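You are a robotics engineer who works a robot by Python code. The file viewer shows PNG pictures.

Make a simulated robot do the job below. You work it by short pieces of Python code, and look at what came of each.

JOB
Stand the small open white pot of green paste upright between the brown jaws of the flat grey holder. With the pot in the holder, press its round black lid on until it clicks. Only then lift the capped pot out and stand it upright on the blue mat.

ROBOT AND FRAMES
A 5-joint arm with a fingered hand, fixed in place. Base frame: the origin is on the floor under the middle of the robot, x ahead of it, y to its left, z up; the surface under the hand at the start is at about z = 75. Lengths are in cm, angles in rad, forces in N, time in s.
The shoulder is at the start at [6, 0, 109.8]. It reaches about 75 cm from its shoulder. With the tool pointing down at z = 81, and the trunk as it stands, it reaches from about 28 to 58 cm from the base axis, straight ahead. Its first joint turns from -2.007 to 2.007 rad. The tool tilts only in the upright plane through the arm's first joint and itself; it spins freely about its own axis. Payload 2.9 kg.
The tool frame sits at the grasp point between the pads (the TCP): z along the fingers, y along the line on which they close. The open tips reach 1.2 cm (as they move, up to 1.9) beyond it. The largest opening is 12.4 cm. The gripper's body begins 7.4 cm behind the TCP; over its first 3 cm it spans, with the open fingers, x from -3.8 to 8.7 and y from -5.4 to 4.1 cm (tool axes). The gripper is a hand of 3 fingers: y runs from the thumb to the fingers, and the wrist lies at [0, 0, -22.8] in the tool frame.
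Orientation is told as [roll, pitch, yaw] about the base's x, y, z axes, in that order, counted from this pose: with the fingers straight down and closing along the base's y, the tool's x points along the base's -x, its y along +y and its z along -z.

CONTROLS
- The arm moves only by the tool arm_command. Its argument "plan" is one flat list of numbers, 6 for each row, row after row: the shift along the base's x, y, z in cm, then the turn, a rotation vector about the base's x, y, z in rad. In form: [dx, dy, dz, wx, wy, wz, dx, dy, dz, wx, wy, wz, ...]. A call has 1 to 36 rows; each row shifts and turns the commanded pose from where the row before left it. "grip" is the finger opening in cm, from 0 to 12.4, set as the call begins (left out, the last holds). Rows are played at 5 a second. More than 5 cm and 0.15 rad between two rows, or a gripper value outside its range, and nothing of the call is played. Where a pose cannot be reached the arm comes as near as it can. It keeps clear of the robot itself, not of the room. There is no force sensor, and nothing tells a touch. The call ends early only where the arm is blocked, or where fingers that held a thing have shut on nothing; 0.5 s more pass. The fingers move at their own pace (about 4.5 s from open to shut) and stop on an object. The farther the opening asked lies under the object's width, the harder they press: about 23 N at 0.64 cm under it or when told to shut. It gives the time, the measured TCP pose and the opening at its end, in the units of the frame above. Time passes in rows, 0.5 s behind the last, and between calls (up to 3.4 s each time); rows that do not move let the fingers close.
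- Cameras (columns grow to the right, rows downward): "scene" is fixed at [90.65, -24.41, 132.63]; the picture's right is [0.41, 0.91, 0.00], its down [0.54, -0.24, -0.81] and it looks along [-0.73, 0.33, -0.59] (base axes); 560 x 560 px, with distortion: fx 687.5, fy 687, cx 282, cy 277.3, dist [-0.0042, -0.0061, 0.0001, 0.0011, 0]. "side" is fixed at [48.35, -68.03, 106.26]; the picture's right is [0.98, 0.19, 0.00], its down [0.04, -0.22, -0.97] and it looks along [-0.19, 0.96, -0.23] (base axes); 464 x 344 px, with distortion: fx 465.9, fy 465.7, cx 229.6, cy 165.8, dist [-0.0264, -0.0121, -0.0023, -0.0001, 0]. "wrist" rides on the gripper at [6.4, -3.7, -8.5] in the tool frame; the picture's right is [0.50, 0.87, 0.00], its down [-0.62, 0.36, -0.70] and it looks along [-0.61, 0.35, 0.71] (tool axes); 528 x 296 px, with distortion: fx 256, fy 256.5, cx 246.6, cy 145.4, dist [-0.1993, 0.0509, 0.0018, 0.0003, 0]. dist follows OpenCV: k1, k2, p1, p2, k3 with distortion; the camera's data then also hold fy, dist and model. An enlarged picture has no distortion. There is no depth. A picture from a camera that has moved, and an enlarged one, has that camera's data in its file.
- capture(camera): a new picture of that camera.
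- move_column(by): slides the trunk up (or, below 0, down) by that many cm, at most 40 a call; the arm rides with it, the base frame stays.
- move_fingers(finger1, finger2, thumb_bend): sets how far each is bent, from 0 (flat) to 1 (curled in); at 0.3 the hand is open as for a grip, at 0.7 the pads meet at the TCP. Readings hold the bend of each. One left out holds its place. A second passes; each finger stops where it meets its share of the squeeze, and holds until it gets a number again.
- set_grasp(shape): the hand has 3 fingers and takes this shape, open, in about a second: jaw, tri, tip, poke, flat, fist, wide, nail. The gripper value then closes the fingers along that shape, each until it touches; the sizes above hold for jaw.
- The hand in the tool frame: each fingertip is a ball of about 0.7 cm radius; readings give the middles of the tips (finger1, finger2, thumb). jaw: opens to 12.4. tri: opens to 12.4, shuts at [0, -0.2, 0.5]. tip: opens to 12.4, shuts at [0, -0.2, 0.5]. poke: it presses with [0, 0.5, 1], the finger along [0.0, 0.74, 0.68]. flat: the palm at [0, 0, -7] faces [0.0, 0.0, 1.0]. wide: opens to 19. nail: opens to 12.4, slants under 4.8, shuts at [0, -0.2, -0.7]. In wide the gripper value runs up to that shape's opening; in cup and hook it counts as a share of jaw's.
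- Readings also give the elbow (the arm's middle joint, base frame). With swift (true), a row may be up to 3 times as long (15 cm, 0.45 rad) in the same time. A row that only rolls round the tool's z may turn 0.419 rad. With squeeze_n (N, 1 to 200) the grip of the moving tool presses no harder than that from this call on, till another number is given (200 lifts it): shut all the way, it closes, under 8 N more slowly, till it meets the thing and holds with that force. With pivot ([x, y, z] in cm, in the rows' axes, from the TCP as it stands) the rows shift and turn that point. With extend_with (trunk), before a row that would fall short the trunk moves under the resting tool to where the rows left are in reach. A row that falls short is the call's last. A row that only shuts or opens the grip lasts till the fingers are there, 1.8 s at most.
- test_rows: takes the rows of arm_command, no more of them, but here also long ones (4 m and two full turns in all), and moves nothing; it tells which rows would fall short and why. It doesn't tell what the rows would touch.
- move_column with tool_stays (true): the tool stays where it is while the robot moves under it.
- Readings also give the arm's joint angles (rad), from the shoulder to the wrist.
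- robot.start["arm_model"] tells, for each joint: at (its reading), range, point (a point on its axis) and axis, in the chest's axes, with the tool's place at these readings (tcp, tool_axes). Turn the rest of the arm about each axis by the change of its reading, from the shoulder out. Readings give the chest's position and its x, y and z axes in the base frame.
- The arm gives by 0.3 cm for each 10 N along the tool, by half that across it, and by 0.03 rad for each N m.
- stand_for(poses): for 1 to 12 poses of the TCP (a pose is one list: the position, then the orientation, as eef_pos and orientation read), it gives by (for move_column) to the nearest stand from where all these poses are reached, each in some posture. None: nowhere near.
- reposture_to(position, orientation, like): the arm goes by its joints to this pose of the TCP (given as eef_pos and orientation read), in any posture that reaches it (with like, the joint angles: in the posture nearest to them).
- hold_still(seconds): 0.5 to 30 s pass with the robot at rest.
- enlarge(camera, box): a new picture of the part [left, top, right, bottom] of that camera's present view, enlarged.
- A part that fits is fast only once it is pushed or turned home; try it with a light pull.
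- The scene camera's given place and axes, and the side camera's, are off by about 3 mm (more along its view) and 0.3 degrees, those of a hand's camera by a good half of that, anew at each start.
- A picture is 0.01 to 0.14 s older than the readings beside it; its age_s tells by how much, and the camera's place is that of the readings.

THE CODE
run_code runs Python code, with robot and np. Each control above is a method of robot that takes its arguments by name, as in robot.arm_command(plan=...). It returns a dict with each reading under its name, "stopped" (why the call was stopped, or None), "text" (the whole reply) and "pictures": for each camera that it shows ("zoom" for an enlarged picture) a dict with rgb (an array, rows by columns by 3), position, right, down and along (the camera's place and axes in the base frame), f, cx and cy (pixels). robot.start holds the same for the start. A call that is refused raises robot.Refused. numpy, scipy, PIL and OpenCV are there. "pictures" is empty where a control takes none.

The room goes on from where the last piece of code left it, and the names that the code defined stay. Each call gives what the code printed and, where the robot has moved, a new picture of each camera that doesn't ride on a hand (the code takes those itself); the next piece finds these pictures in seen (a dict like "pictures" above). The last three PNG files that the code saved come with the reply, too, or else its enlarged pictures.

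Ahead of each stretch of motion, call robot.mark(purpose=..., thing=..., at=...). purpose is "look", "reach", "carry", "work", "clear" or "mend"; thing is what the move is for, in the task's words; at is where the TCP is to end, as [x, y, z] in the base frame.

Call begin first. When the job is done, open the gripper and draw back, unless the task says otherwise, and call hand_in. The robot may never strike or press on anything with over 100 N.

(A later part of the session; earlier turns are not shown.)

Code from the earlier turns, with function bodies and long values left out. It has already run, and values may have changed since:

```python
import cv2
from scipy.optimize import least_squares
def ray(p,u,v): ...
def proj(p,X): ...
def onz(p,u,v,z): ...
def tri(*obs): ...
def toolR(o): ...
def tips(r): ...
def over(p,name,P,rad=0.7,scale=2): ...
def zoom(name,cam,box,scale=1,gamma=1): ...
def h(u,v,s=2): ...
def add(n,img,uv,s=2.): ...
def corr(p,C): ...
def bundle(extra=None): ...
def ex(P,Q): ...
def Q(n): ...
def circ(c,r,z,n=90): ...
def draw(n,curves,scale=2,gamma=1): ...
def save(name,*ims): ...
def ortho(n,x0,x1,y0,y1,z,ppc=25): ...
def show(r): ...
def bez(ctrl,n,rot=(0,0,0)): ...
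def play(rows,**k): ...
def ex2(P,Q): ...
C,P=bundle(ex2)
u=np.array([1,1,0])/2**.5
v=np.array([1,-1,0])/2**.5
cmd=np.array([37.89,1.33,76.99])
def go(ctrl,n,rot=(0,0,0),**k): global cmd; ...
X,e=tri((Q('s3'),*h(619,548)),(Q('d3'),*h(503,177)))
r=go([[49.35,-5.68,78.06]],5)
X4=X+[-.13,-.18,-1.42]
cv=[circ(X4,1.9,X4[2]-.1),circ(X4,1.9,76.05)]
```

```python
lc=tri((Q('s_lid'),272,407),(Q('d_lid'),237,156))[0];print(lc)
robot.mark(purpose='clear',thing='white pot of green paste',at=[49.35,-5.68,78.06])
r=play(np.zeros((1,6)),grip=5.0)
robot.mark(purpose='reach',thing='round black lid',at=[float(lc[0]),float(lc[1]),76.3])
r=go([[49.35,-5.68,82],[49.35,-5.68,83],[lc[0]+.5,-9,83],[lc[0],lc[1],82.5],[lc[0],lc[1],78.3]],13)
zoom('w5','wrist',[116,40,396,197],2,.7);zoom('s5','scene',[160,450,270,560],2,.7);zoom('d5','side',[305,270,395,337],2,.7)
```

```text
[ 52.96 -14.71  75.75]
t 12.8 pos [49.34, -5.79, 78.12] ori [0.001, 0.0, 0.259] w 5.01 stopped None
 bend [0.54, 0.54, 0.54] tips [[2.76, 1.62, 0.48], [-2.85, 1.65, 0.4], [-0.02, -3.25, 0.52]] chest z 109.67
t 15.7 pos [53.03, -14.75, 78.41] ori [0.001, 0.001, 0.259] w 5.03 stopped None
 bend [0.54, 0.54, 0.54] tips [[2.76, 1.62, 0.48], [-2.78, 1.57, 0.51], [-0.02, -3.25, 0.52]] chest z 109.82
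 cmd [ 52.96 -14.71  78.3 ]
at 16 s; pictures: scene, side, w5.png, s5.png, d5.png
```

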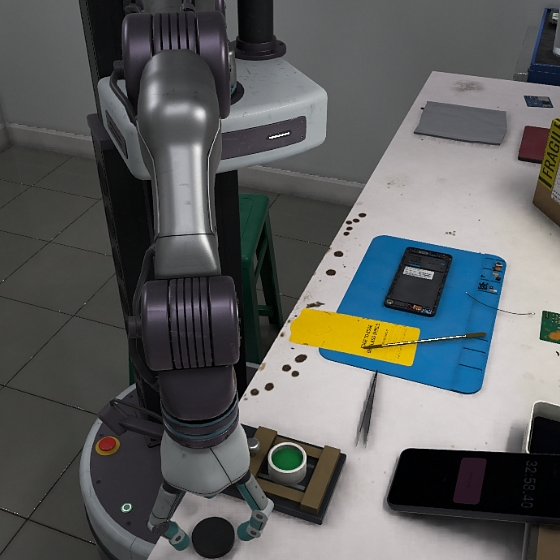

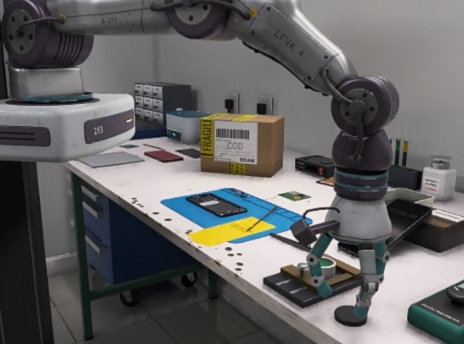

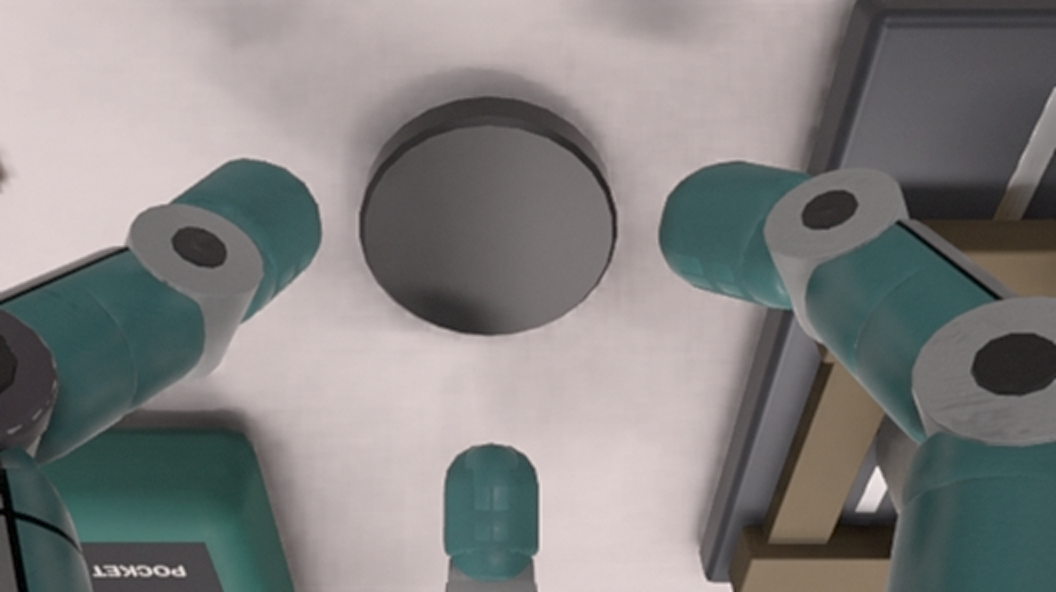

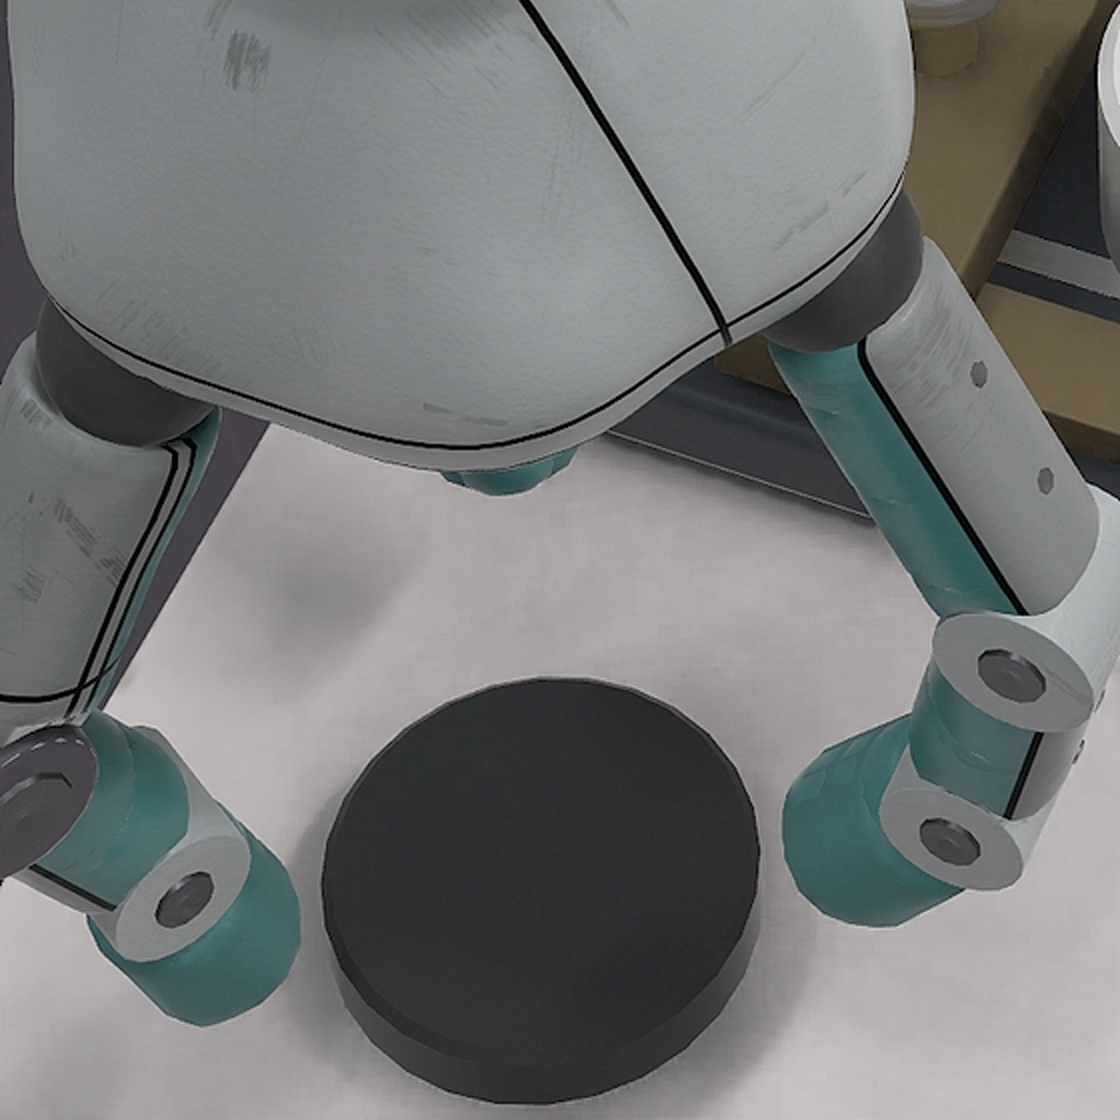

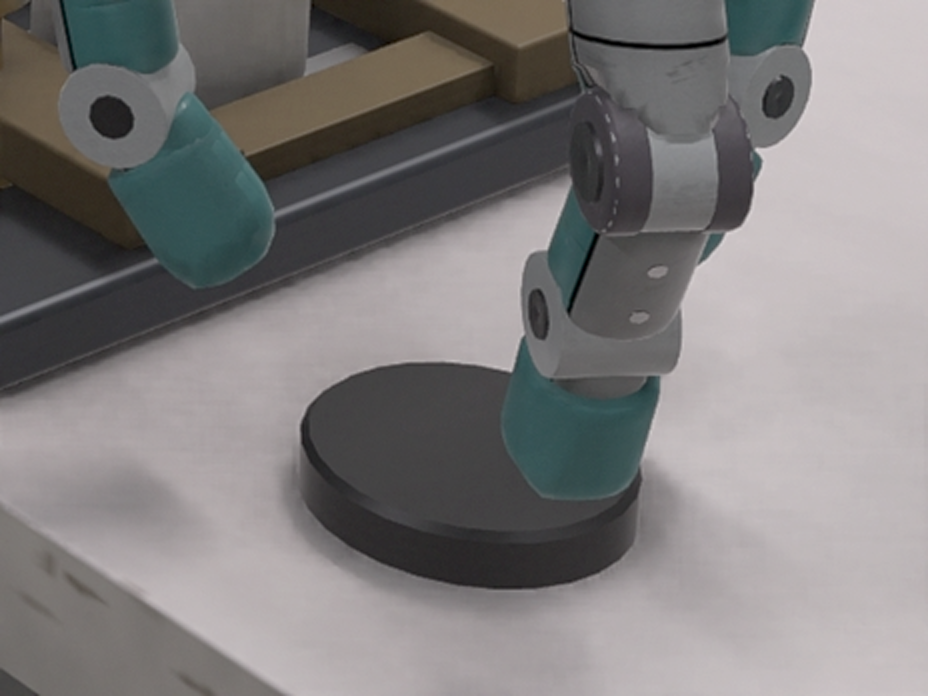

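```python
r5=r
print(tri((Q('s5'),*h(542,862)),(Q('d5'),*h(471,445)),(Q('w5'),*h(488.5,238))))
def fitrim(obs,c0,rad,z0,freer=False):
    def res(x):
        out=[]
        for n,pts_,dz,rr in obs:
            uv=proj(Q(n),circ(x[:2],rr+(x[3] if freer else 0),x[2]+dz,3000))
            for a in pts_: out.append(np.min(np.linalg.norm(uv-h(*a),axis=1)))
        return np.array(out)
    s=least_squares(res,[c0[0],c0[1],z0,0.0],diff_step=None);return s.x,np.abs(s.fun).mean()
cv=[circ(lc,1.97,75.65),circ(lc,1.97,75.07),circ(lc,1.88,75.75)]
save('a',draw('w5',cv,gamma=.6,scale=4)[140:740,650:1300],draw('d5',cv,gamma=.6,scale=3)[450:950,400:1020])
zoom('s_pot2','scene',[242,412,336,506]);zoom('d_pot2','side',[285,238,363,296])
Xp=np.array([49.38,-5.6,78.05])
cv=[circ(Xp,1.9,Xp[2]-.1),circ(Xp,1.9,76.05),circ(Xp,1.55,Xp[2])]
save('b',draw('s_pot2',cv,gamma=.7))
```

```text
(array([ 52.93, -14.7 ,  75.72]), [0.01, 0.05, 0.05])
at 16 s; pictures: s_pot2.png, d_pot2.png, b.png
```

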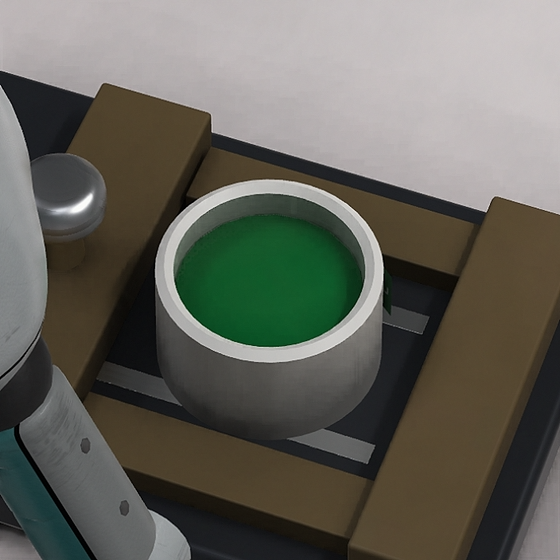

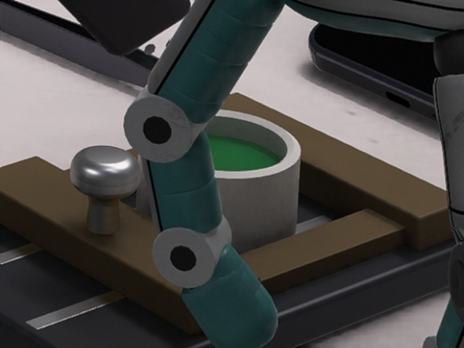

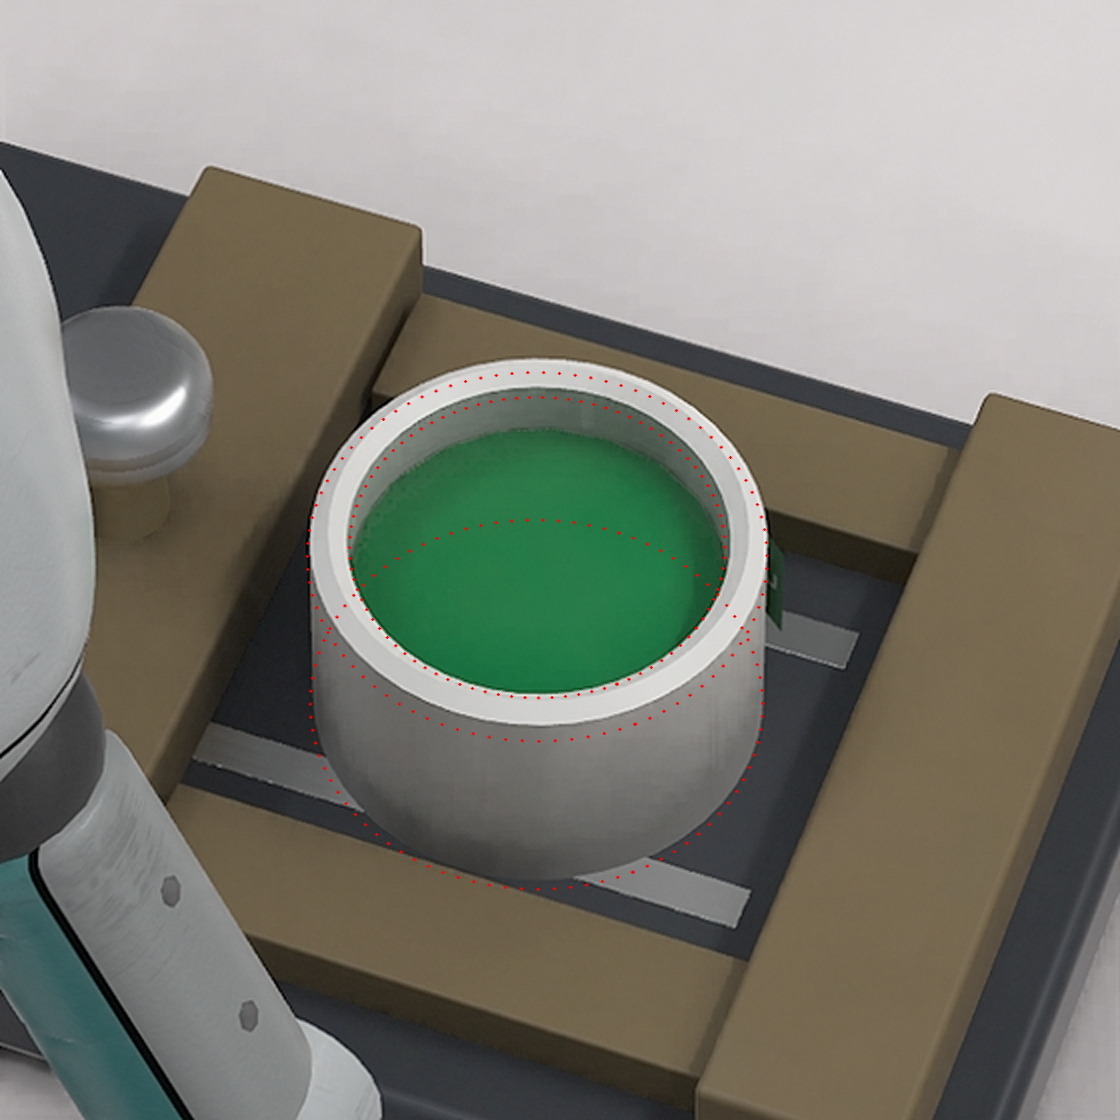

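```python
robot.mark(purpose='reach',thing='round black lid',at=[52.92,-14.69,76.22])
r=go([[52.92,-14.69,76.19]],5)
r=play(np.zeros((1,6)),grip=0,squeeze_n=8)
zoom('w6','wrist',[116,60,396,217],2,.7);zoom('s6','scene',[160,450,270,560],2,.7);zoom('d6','side',[305,270,395,337],2,.7)
```

```text
t 17.2 pos [52.98, -14.75, 76.26] ori [0.001, 0.001, 0.259] w 5.03 stopped None
 bend [0.54, 0.54, 0.54] tips [[2.76, 1.62, 0.48], [-2.78, 1.57, 0.51], [-0.02, -3.25, 0.52]] chest z 109.82
 cmd [ 52.92 -14.69  76.19]
t 18.4 pos [52.98, -14.76, 76.27] ori [0.001, 0.001, 0.259] w 3.52 stopped None
 bend [0.59, 0.58, 0.6] tips [[2.14, 1.19, 0.49], [-2.24, 1.28, 0.36], [0.03, -2.21, 0.5]] chest z 109.82
at 18 s; pictures: scene, side, w6.png, s6.png, d6.png
```

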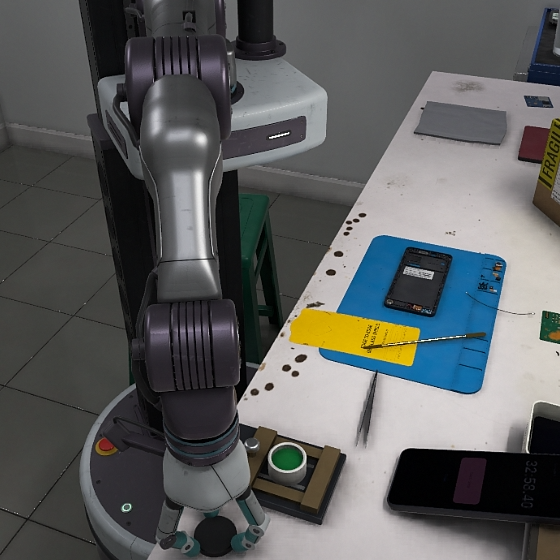

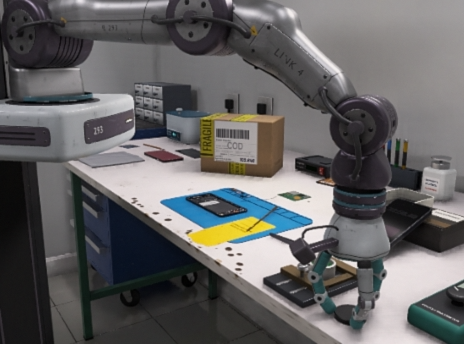

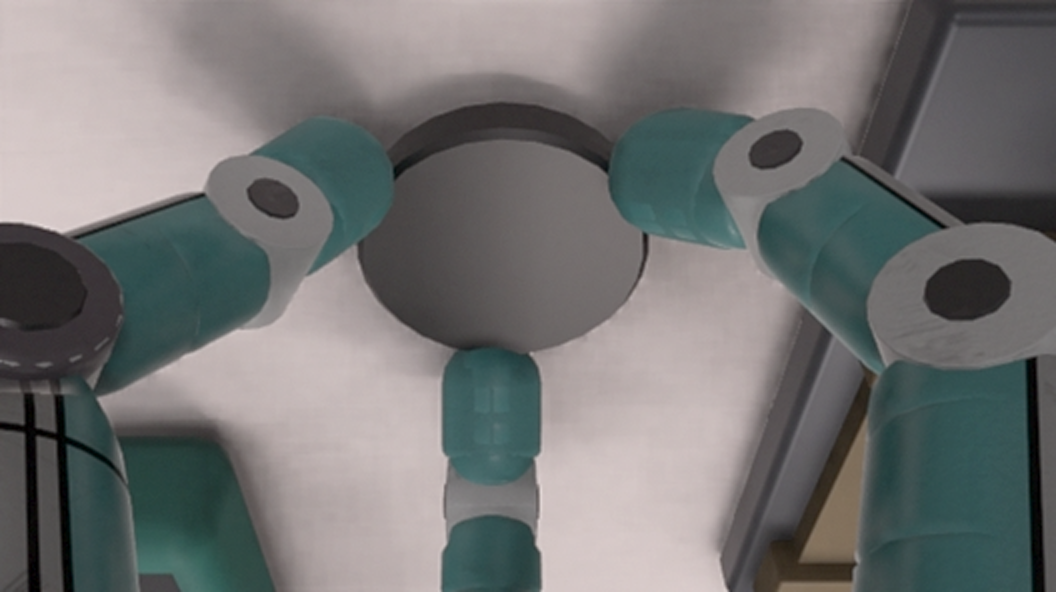

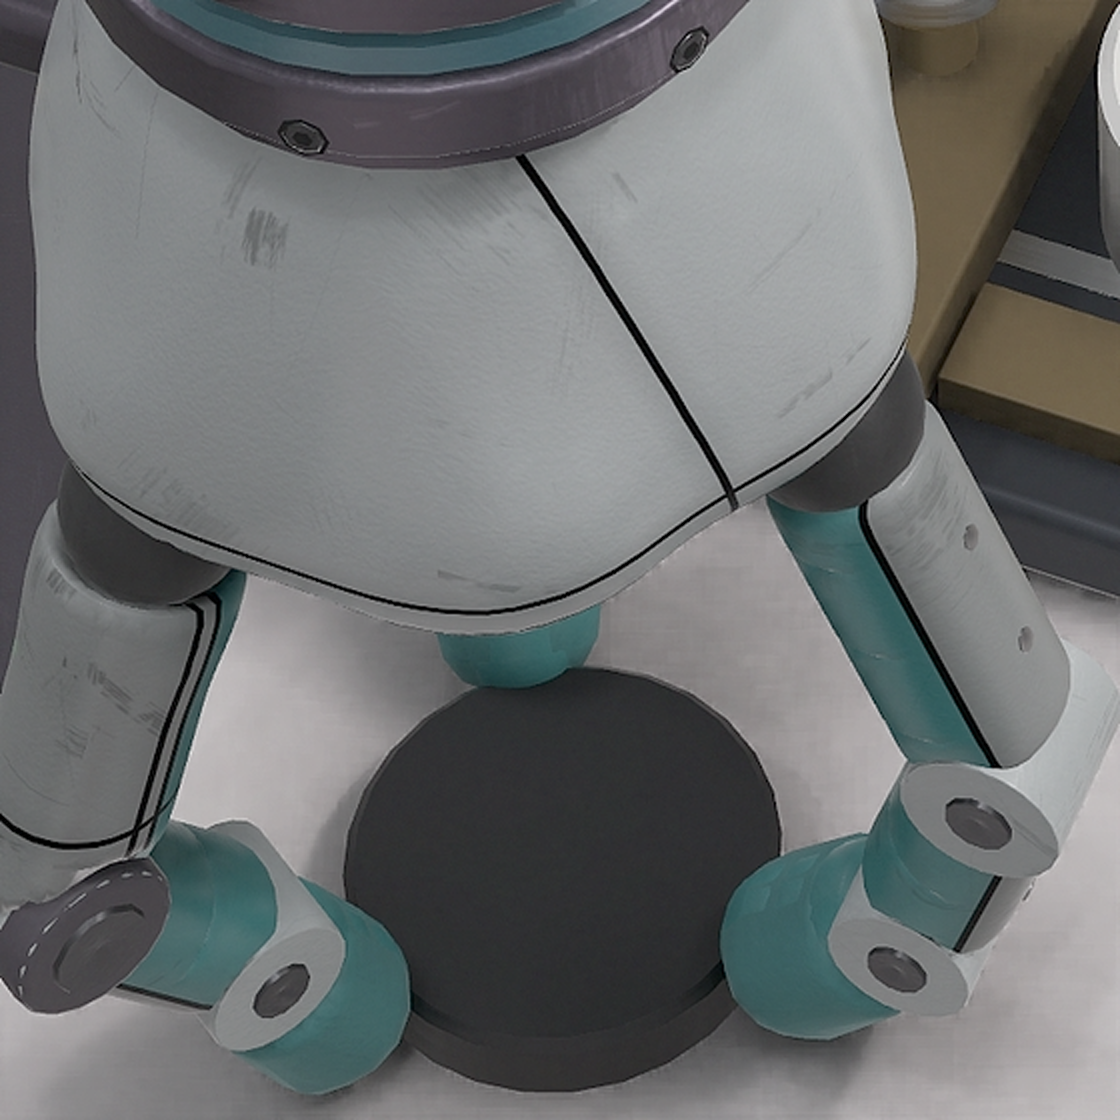

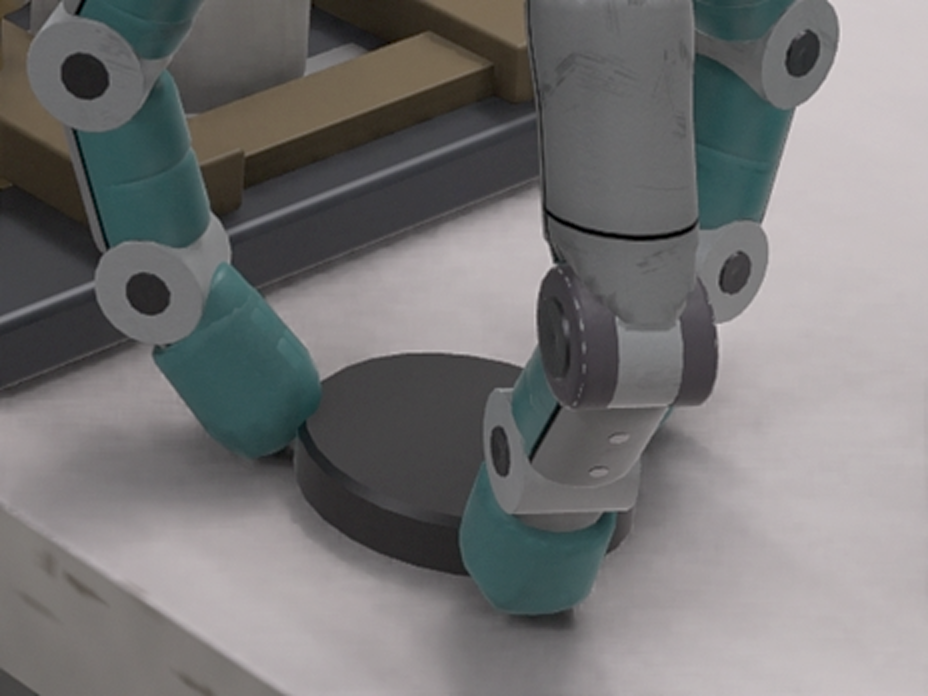

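```python
r6=r
robot.mark(purpose='carry',thing='round black lid',at=[49.3,-5.8,79.2])
r=go([[52.92,-14.69,77.1]],4)
zoom('w7','wrist',[116,60,396,217],2,.7);zoom('s7','scene',[160,450,270,560],2,.7);zoom('d7','side',[305,270,395,337],2,.7)
```

```text
t 19.8 pos [52.89, -14.79, 77.15] ori [0.001, 0.001, 0.259] w 3.1 stopped None
 bend [0.61, 0.61, 0.61] tips [[1.76, 1.01, 0.44], [-1.93, 1.02, 0.35], [-0.05, -1.84, 0.45]] chest z 109.82
 cmd [ 52.92 -14.69  77.1 ]
at 20 s; pictures: scene, side, w7.png, s7.png, d7.png
```

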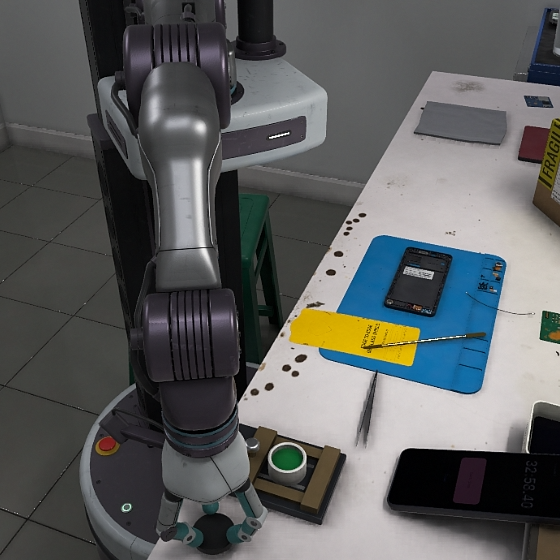

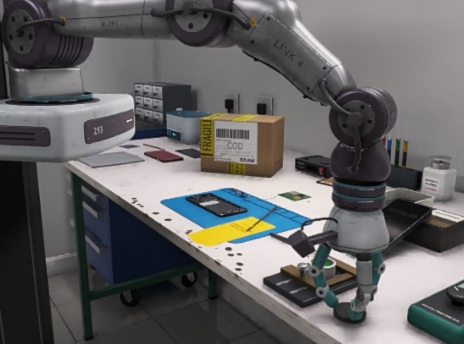

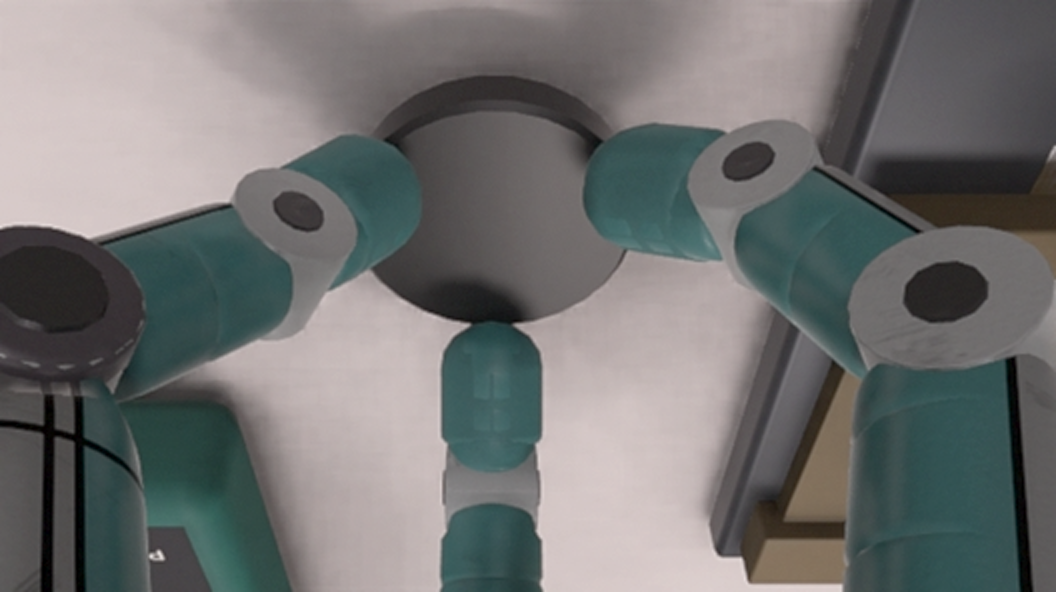

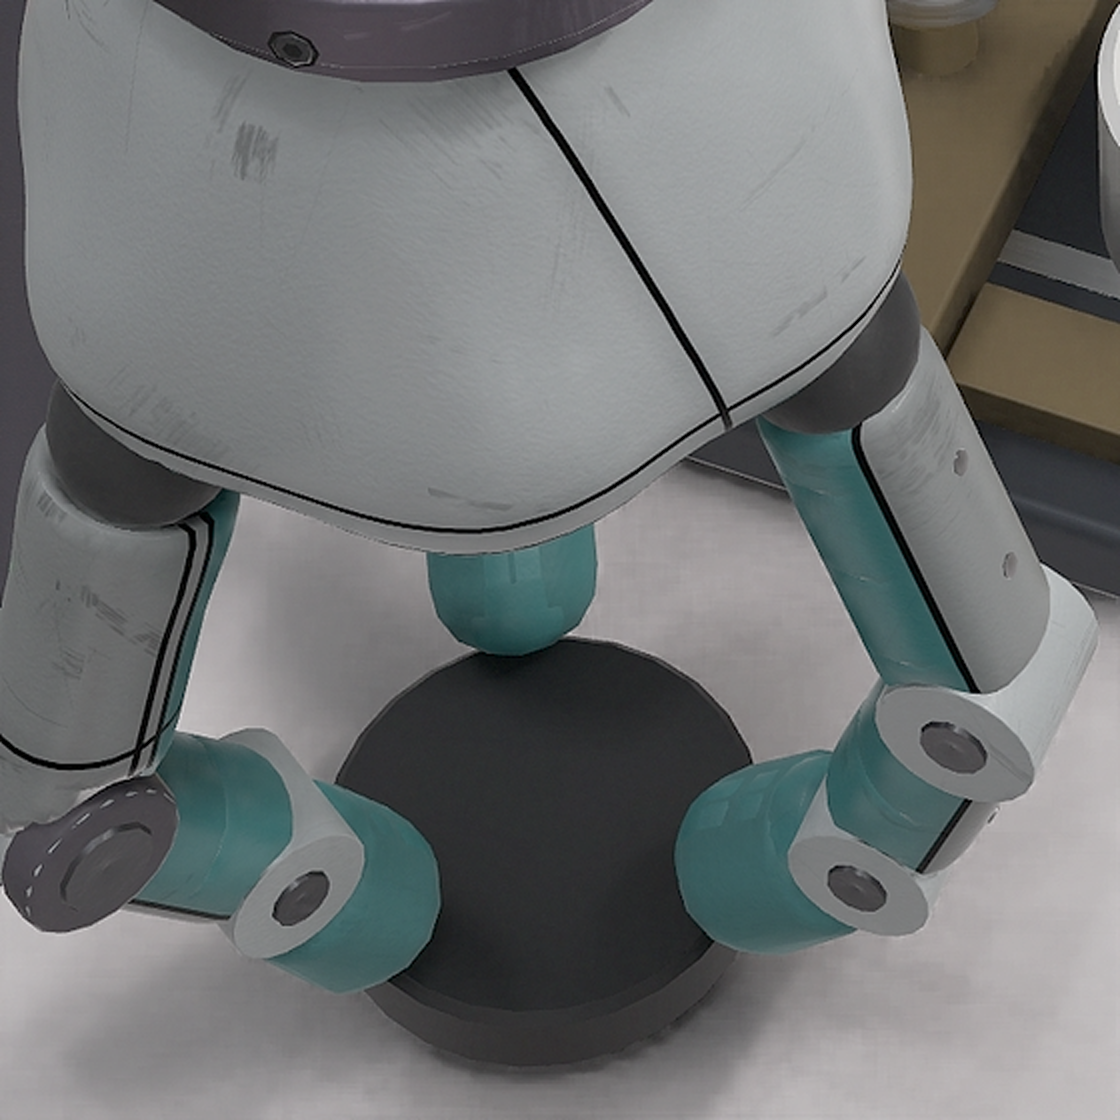

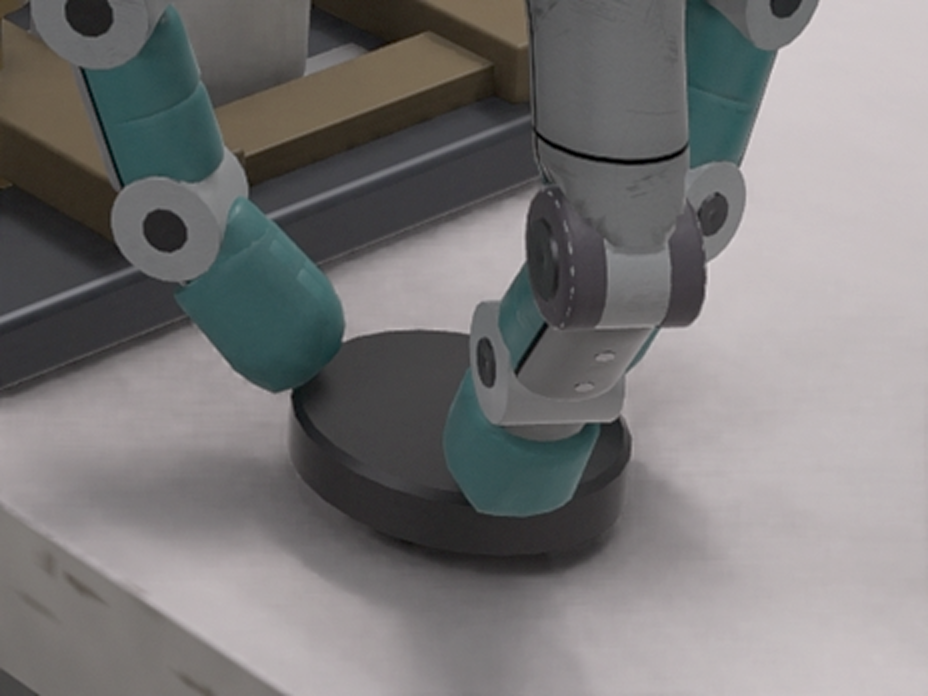

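```python
r7=r
def onplane(p,uv,c,ang):
    o,d=ray(p,*h(*uv));e=np.array([np.cos(ang),np.sin(ang),0]);n=np.array([-e[1],e[0],0])
    X=o+d*((np.array(c)-o)@n)/(d@n);return round(float((X-c)@e),2),round(float(X[2]),2)
for a in [(258,457),(235,452),(280,450),(300,435),(315,410),(320,385),(312,357),(265,300),(155,350),(200,415)]:
    print(a,onplane(Q('d6'),a,r6['eef_pos'],np.radians(165)))
print('lid at grip',tri((Q('s6'),*h(563,850)),(Q('d6'),*h(467,434)),(Q('w6'),*h(503,256))))
print('lid now',tri((Q('s7'),*h(545,820)),(Q('d7'),*h(461,412)),(Q('w7'),*h(497,227))))
print('multimeter',onz(Q('w5'),*h(245,432),75.3),onz(Q('w5'),*h(110,430),75.3))
zoom('d7b','side',[322,290,382,335],2,.5)
zoom('w7b','wrist',[0,0,528,296],2,.7)
```

```text
(258, 457) (2.54, 74.95)
(235, 452) (2.82, 74.94)
(280, 450) (2.27, 75.11)
(300, 435) (2.04, 75.38)
(315, 410) (1.88, 75.76)
(320, 385) (1.84, 76.1)
(312, 357) (1.95, 76.45)
(265, 300) (2.56, 77.06)
(155, 350) (3.87, 76.05)
(200, 415) (3.27, 75.32)
lid at grip (array([ 52.96, -14.5 ,  75.82]), [0.02, 0.05, 0.05])
lid now (array([ 52.88, -14.68,  76.2 ]), [0.08, 0.05, 0.09])
multimeter [ 59.54 -14.74  75.3 ] [ 61.33 -16.62  75.3 ]
at 20 s; pictures: d7b.png, w7b.png
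```

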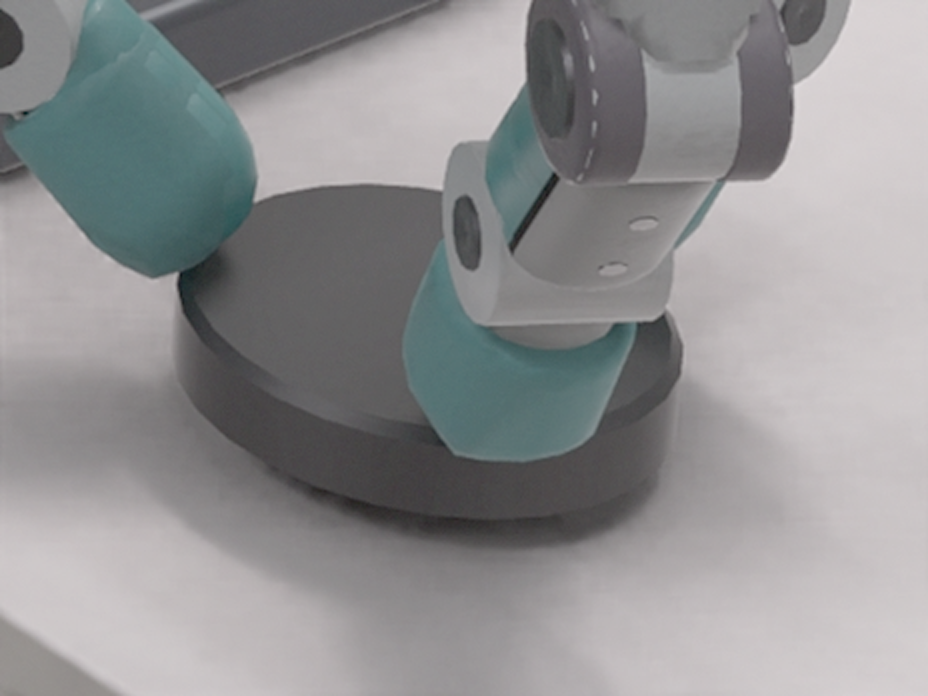

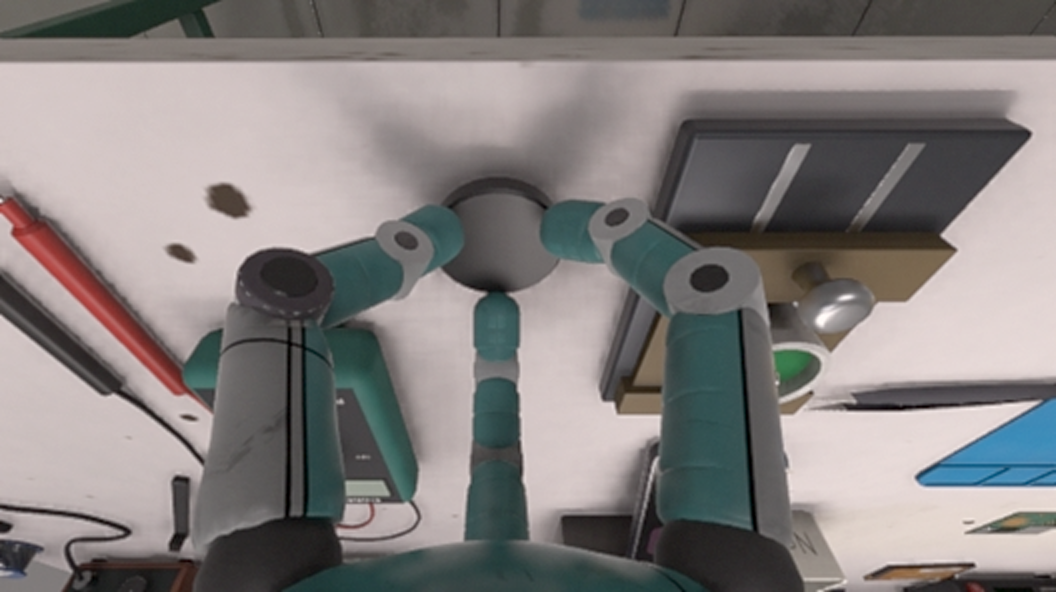

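```python
a=zoom('w8a','wrist',[196,85,302,150],2,.6)
r=show(robot.hold_still(seconds=1.0))
b=zoom('w8b','wrist',[196,85,302,150],2,.6)
d=np.abs(cv2.GaussianBlur(a['rgb'].astype(float),(0,0),1)-cv2.GaussianBlur(b['rgb'].astype(float),(0,0),1))
save('diff',cv2.resize(np.clip(d*5,0,255).astype(np.uint8),None,fx=2,fy=2))
zoom('d8','side',[322,290,382,335],2,.5);zoom('s8','scene',[168,467,261,560],2,.5)
L=np.array([52.88,-14.68,76.2])
cv=[circ(L,1.97,L[2]-.1),circ(L,1.97,L[2]-.68)]
save('a',draw('d8',cv,gamma=.5)[100:600,100:750],draw('s8',cv,gamma=.5)[500:1120,230:850])
save('b',draw('w8b',cv,gamma=.5));save('diff',cv2.resize(np.clip(d*5,0,255).astype(np.uint8),None,fx=2,fy=2))
```

```text
t 20.8 pos [52.88, -14.8, 77.13] ori [0.001, 0.001, 0.259] w 3.09 stopped None
 bend [0.61, 0.61, 0.61] tips [[1.76, 1.01, 0.44], [-1.93, 1.02, 0.35], [-0.05, -1.84, 0.45]] chest z 109.82
at 21 s; pictures: scene, side, a.png, b.png, diff.png
```

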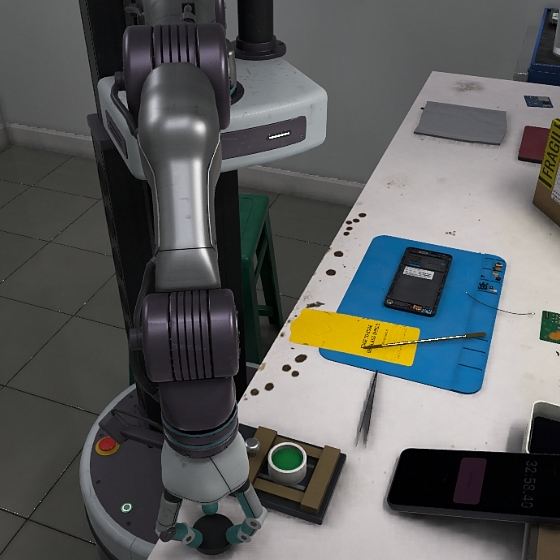

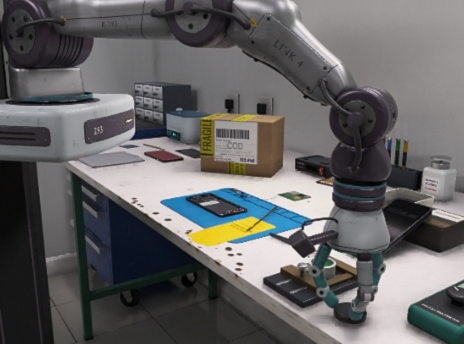

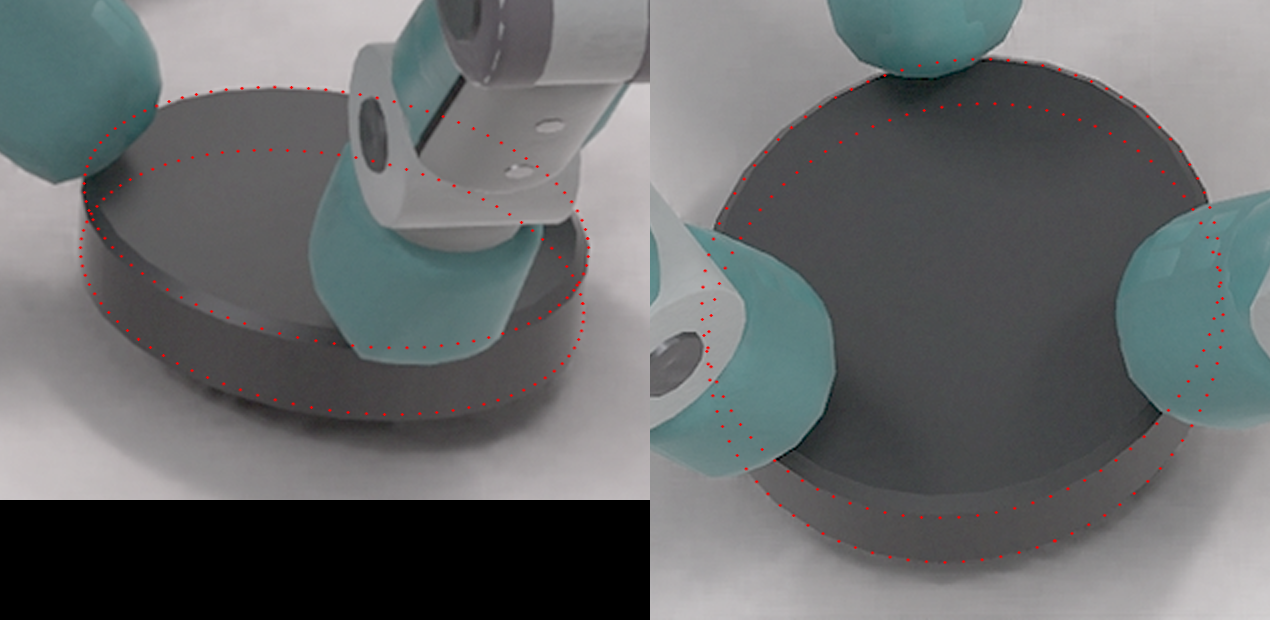

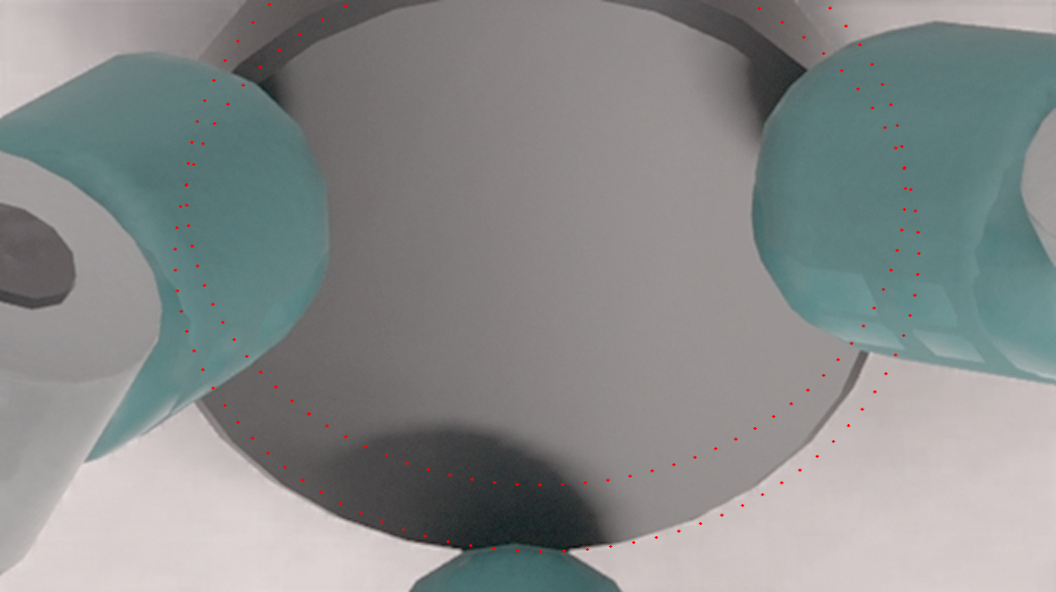

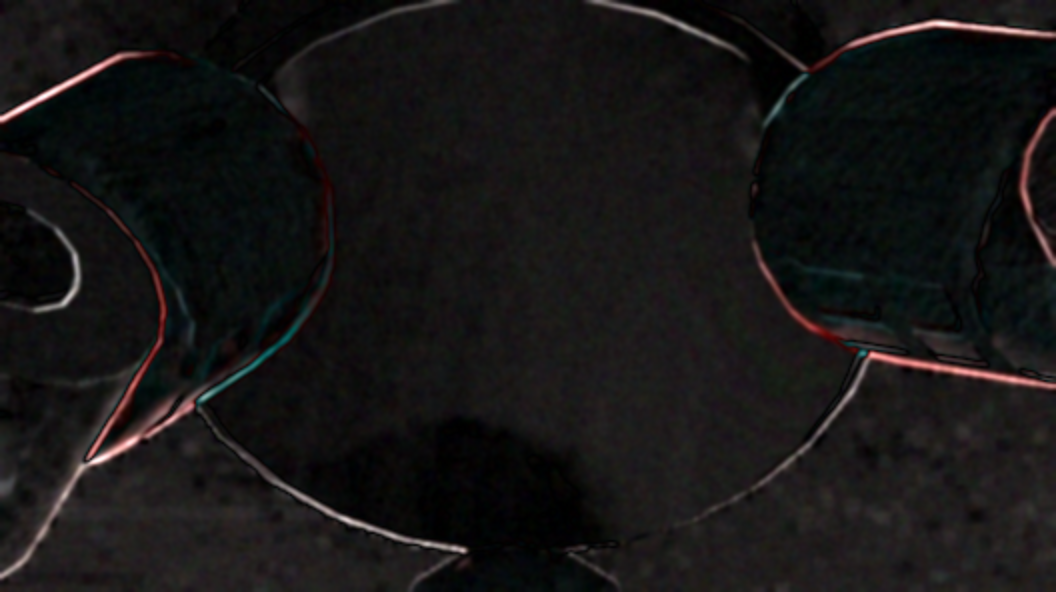

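```python
robot.mark(purpose='carry',thing='round black lid',at=[49.36,-5.62,80.1])
r=go([[52.92,-14.69,81.5],[52.5,-13.5,81.6],[49.36,-5.62,82],[49.36,-5.62,80.1]],16)
zoom('w9','wrist',[166,50,326,140],2,.6);zoom('s9','scene',[242,405,336,499],2,.6);zoom('d9','side',[285,232,363,290],2,.6)
```

```text
t 24.2 pos [49.55, -5.72, 80.08] ori [0.001, 0.001, 0.259] w 3.08 stopped None
 bend [0.61, 0.61, 0.61] tips [[1.76, 1.01, 0.44], [-1.93, 1.02, 0.35], [-0.05, -1.84, 0.45]] chest z 109.82
 cmd [49.36 -5.62 80.1 ]
at 24 s; pictures: scene, side, w9.png, s9.png, d9.png
```

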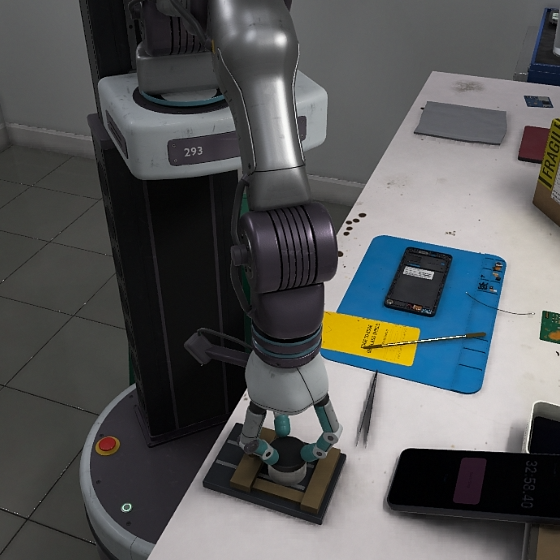

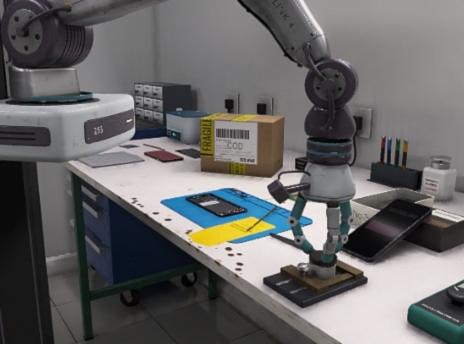

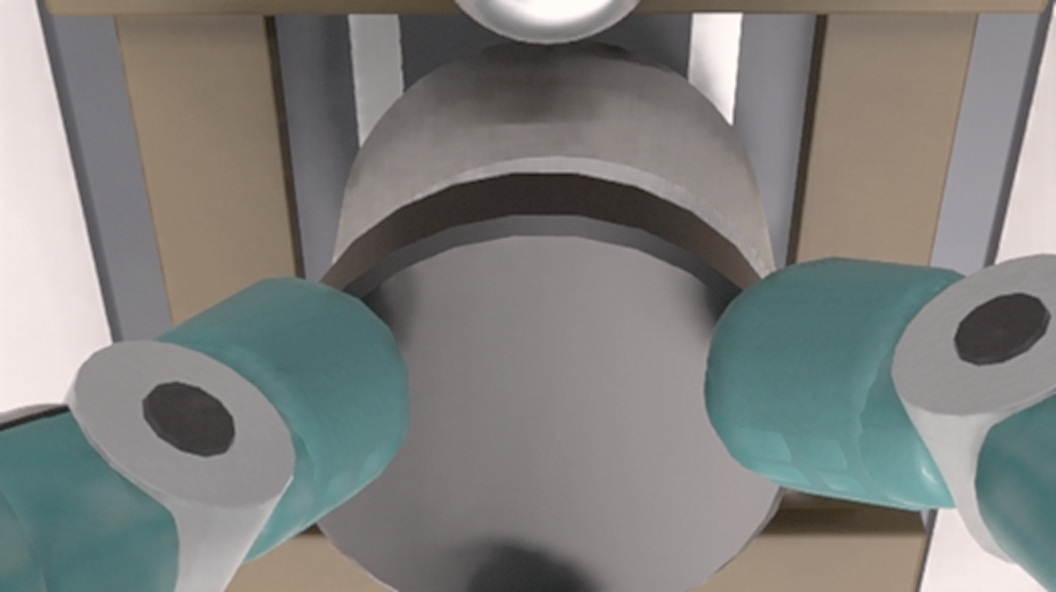

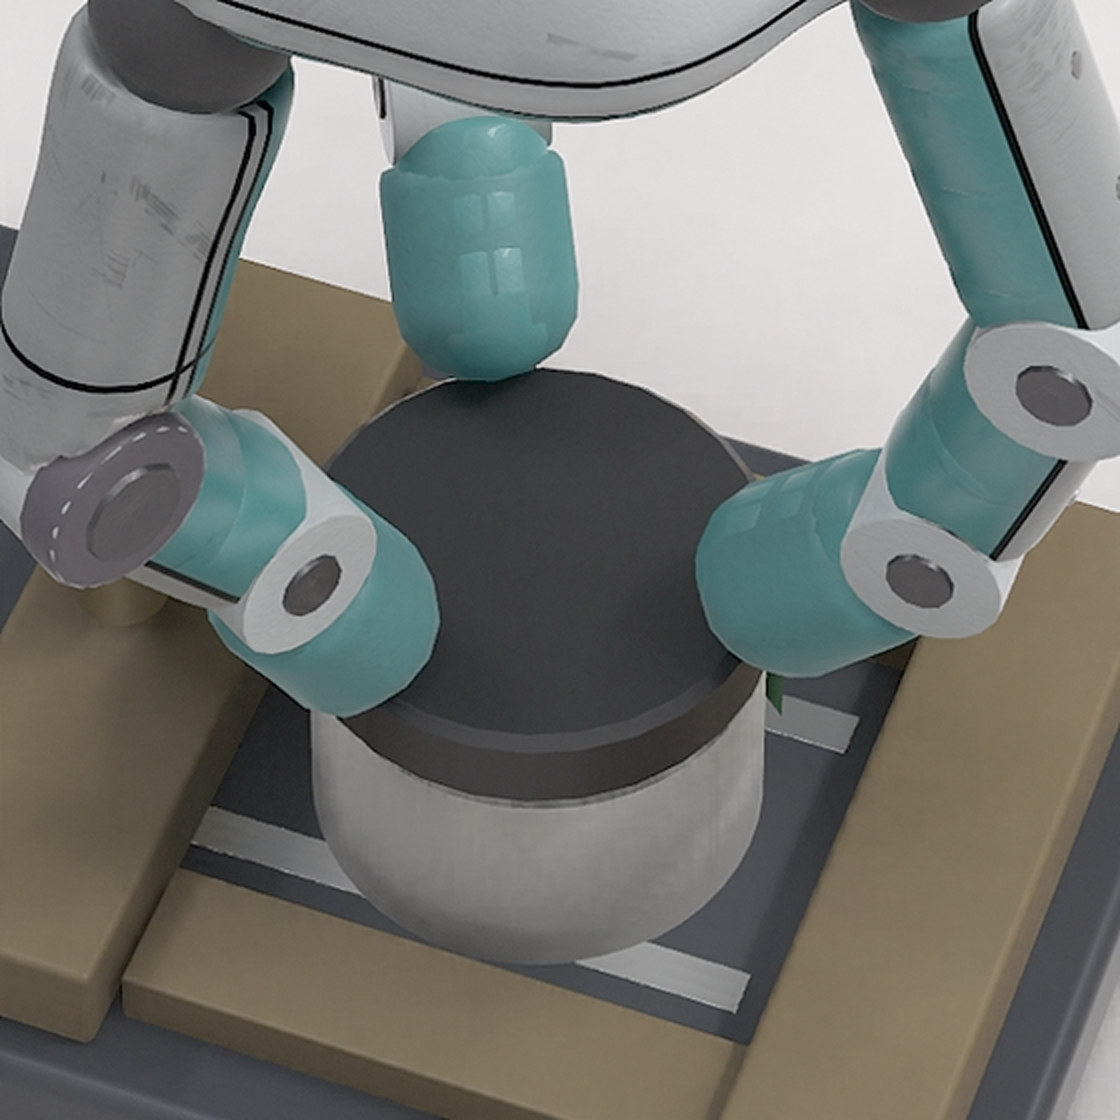

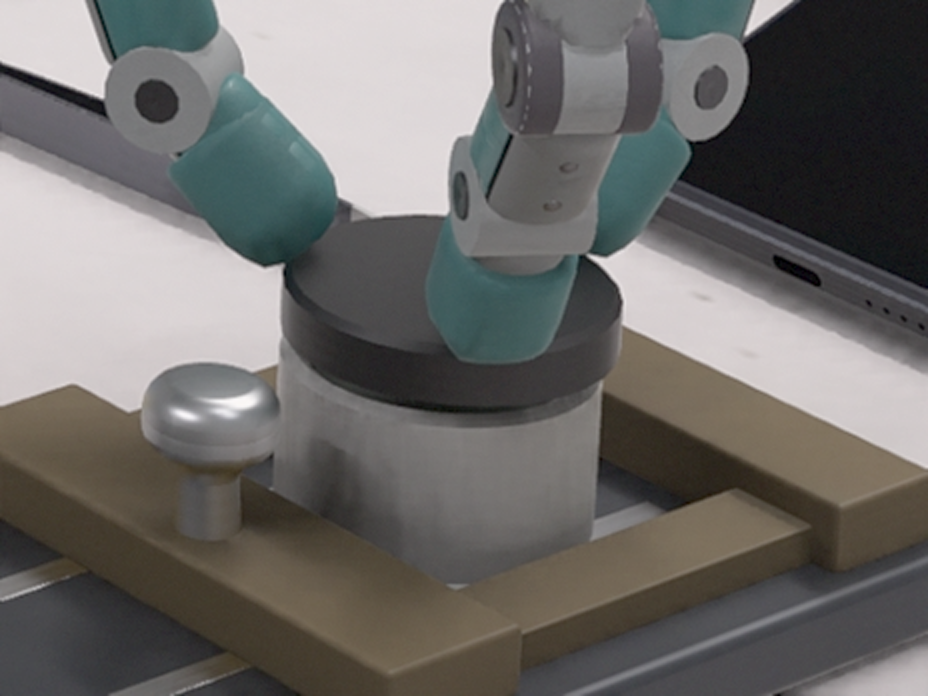

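```python
r9=r
def fitc(obs,x0):
    def res(x):
        out=[]
        for n,pts_,dz in obs:
            for a in pts_:
                X=onz(Q(n),*h(*a),x[2]+dz); e=(X[:2]-x[:2]);rr=np.linalg.norm(e);e/=rr
                ang=np.arctan2(e[1],e[0])+np.linspace(-.6,.6,241)
                uv=proj(Q(n),np.c_[x[0]+x[3]*np.cos(ang),x[1]+x[3]*np.sin(ang),np.full(241,x[2]+dz)])
                i=min(239,np.argmin(np.linalg.norm(uv-h(*a),axis=1)));t=uv[i+1]-uv[i];t/=np.linalg.norm(t)
                dd=np.array(h(*a))-uv[i];out.append(t[0]*dd[1]-t[1]*dd[0])
        return np.array(out)
    s=least_squares(res,x0,diff_step=1e-4);return s.x,round(float(np.abs(s.fun).mean()),2)
lid=fitc([('s9',[(380,756),(440,786),(540,801),(640,781),(700,747),(745,702)],0),
      ('d9',[(290,346),(320,374),(380,398),(450,410),(510,410),(570,395),(610,372)],0),
      ('s9',[(345,443),(400,399),(590,371),(660,394),(720,437),(420,727),(540,752),(650,729)],.58),
      ('d9',[(380,217),(430,215),(600,268),(621,297),(283,272)],.58)],[49.5,-5.6,78.5,1.97])
pot=fitc([('s9',[(340,863),(400,925),(540,965),(640,942),(700,903),(745,845)],0),
      ('s_pot2',[(310,540),(768,540),(350,648),(430,710),(540,733),(650,708),(730,643)],1.9),
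      ('d9',[(300,384),(370,416),(450,427),(520,424),(580,405)],1.9),
      ('d9',[(455,583),(590,540)],0)],[49.3,-5.6,76.05,1.9])
print('lid bottom',lid,'pot bottom',pot)
Lb=lid[0];Pb=pot[0]
cv=[circ(Lb,Lb[3],Lb[2]),circ(Lb,Lb[3],Lb[2]+.58),circ(Pb,Pb[3],Pb[2]),circ(Pb,Pb[3],Pb[2]+1.9)]
save('a',draw('s9',cv,gamma=.6)[330:1000,270:830],draw('d9',cv,gamma=.6,scale=3)[280:930,380:980]);save('b',draw('w9',cv,gamma=.6))
```

```text
lid bottom (array([49.4 , -5.63, 78.41,  1.99]), 1.09) pot bottom (array([49.37, -5.58, 76.14,  1.88]), 0.83)
at 24 s; pictures: a.png, b.png
```

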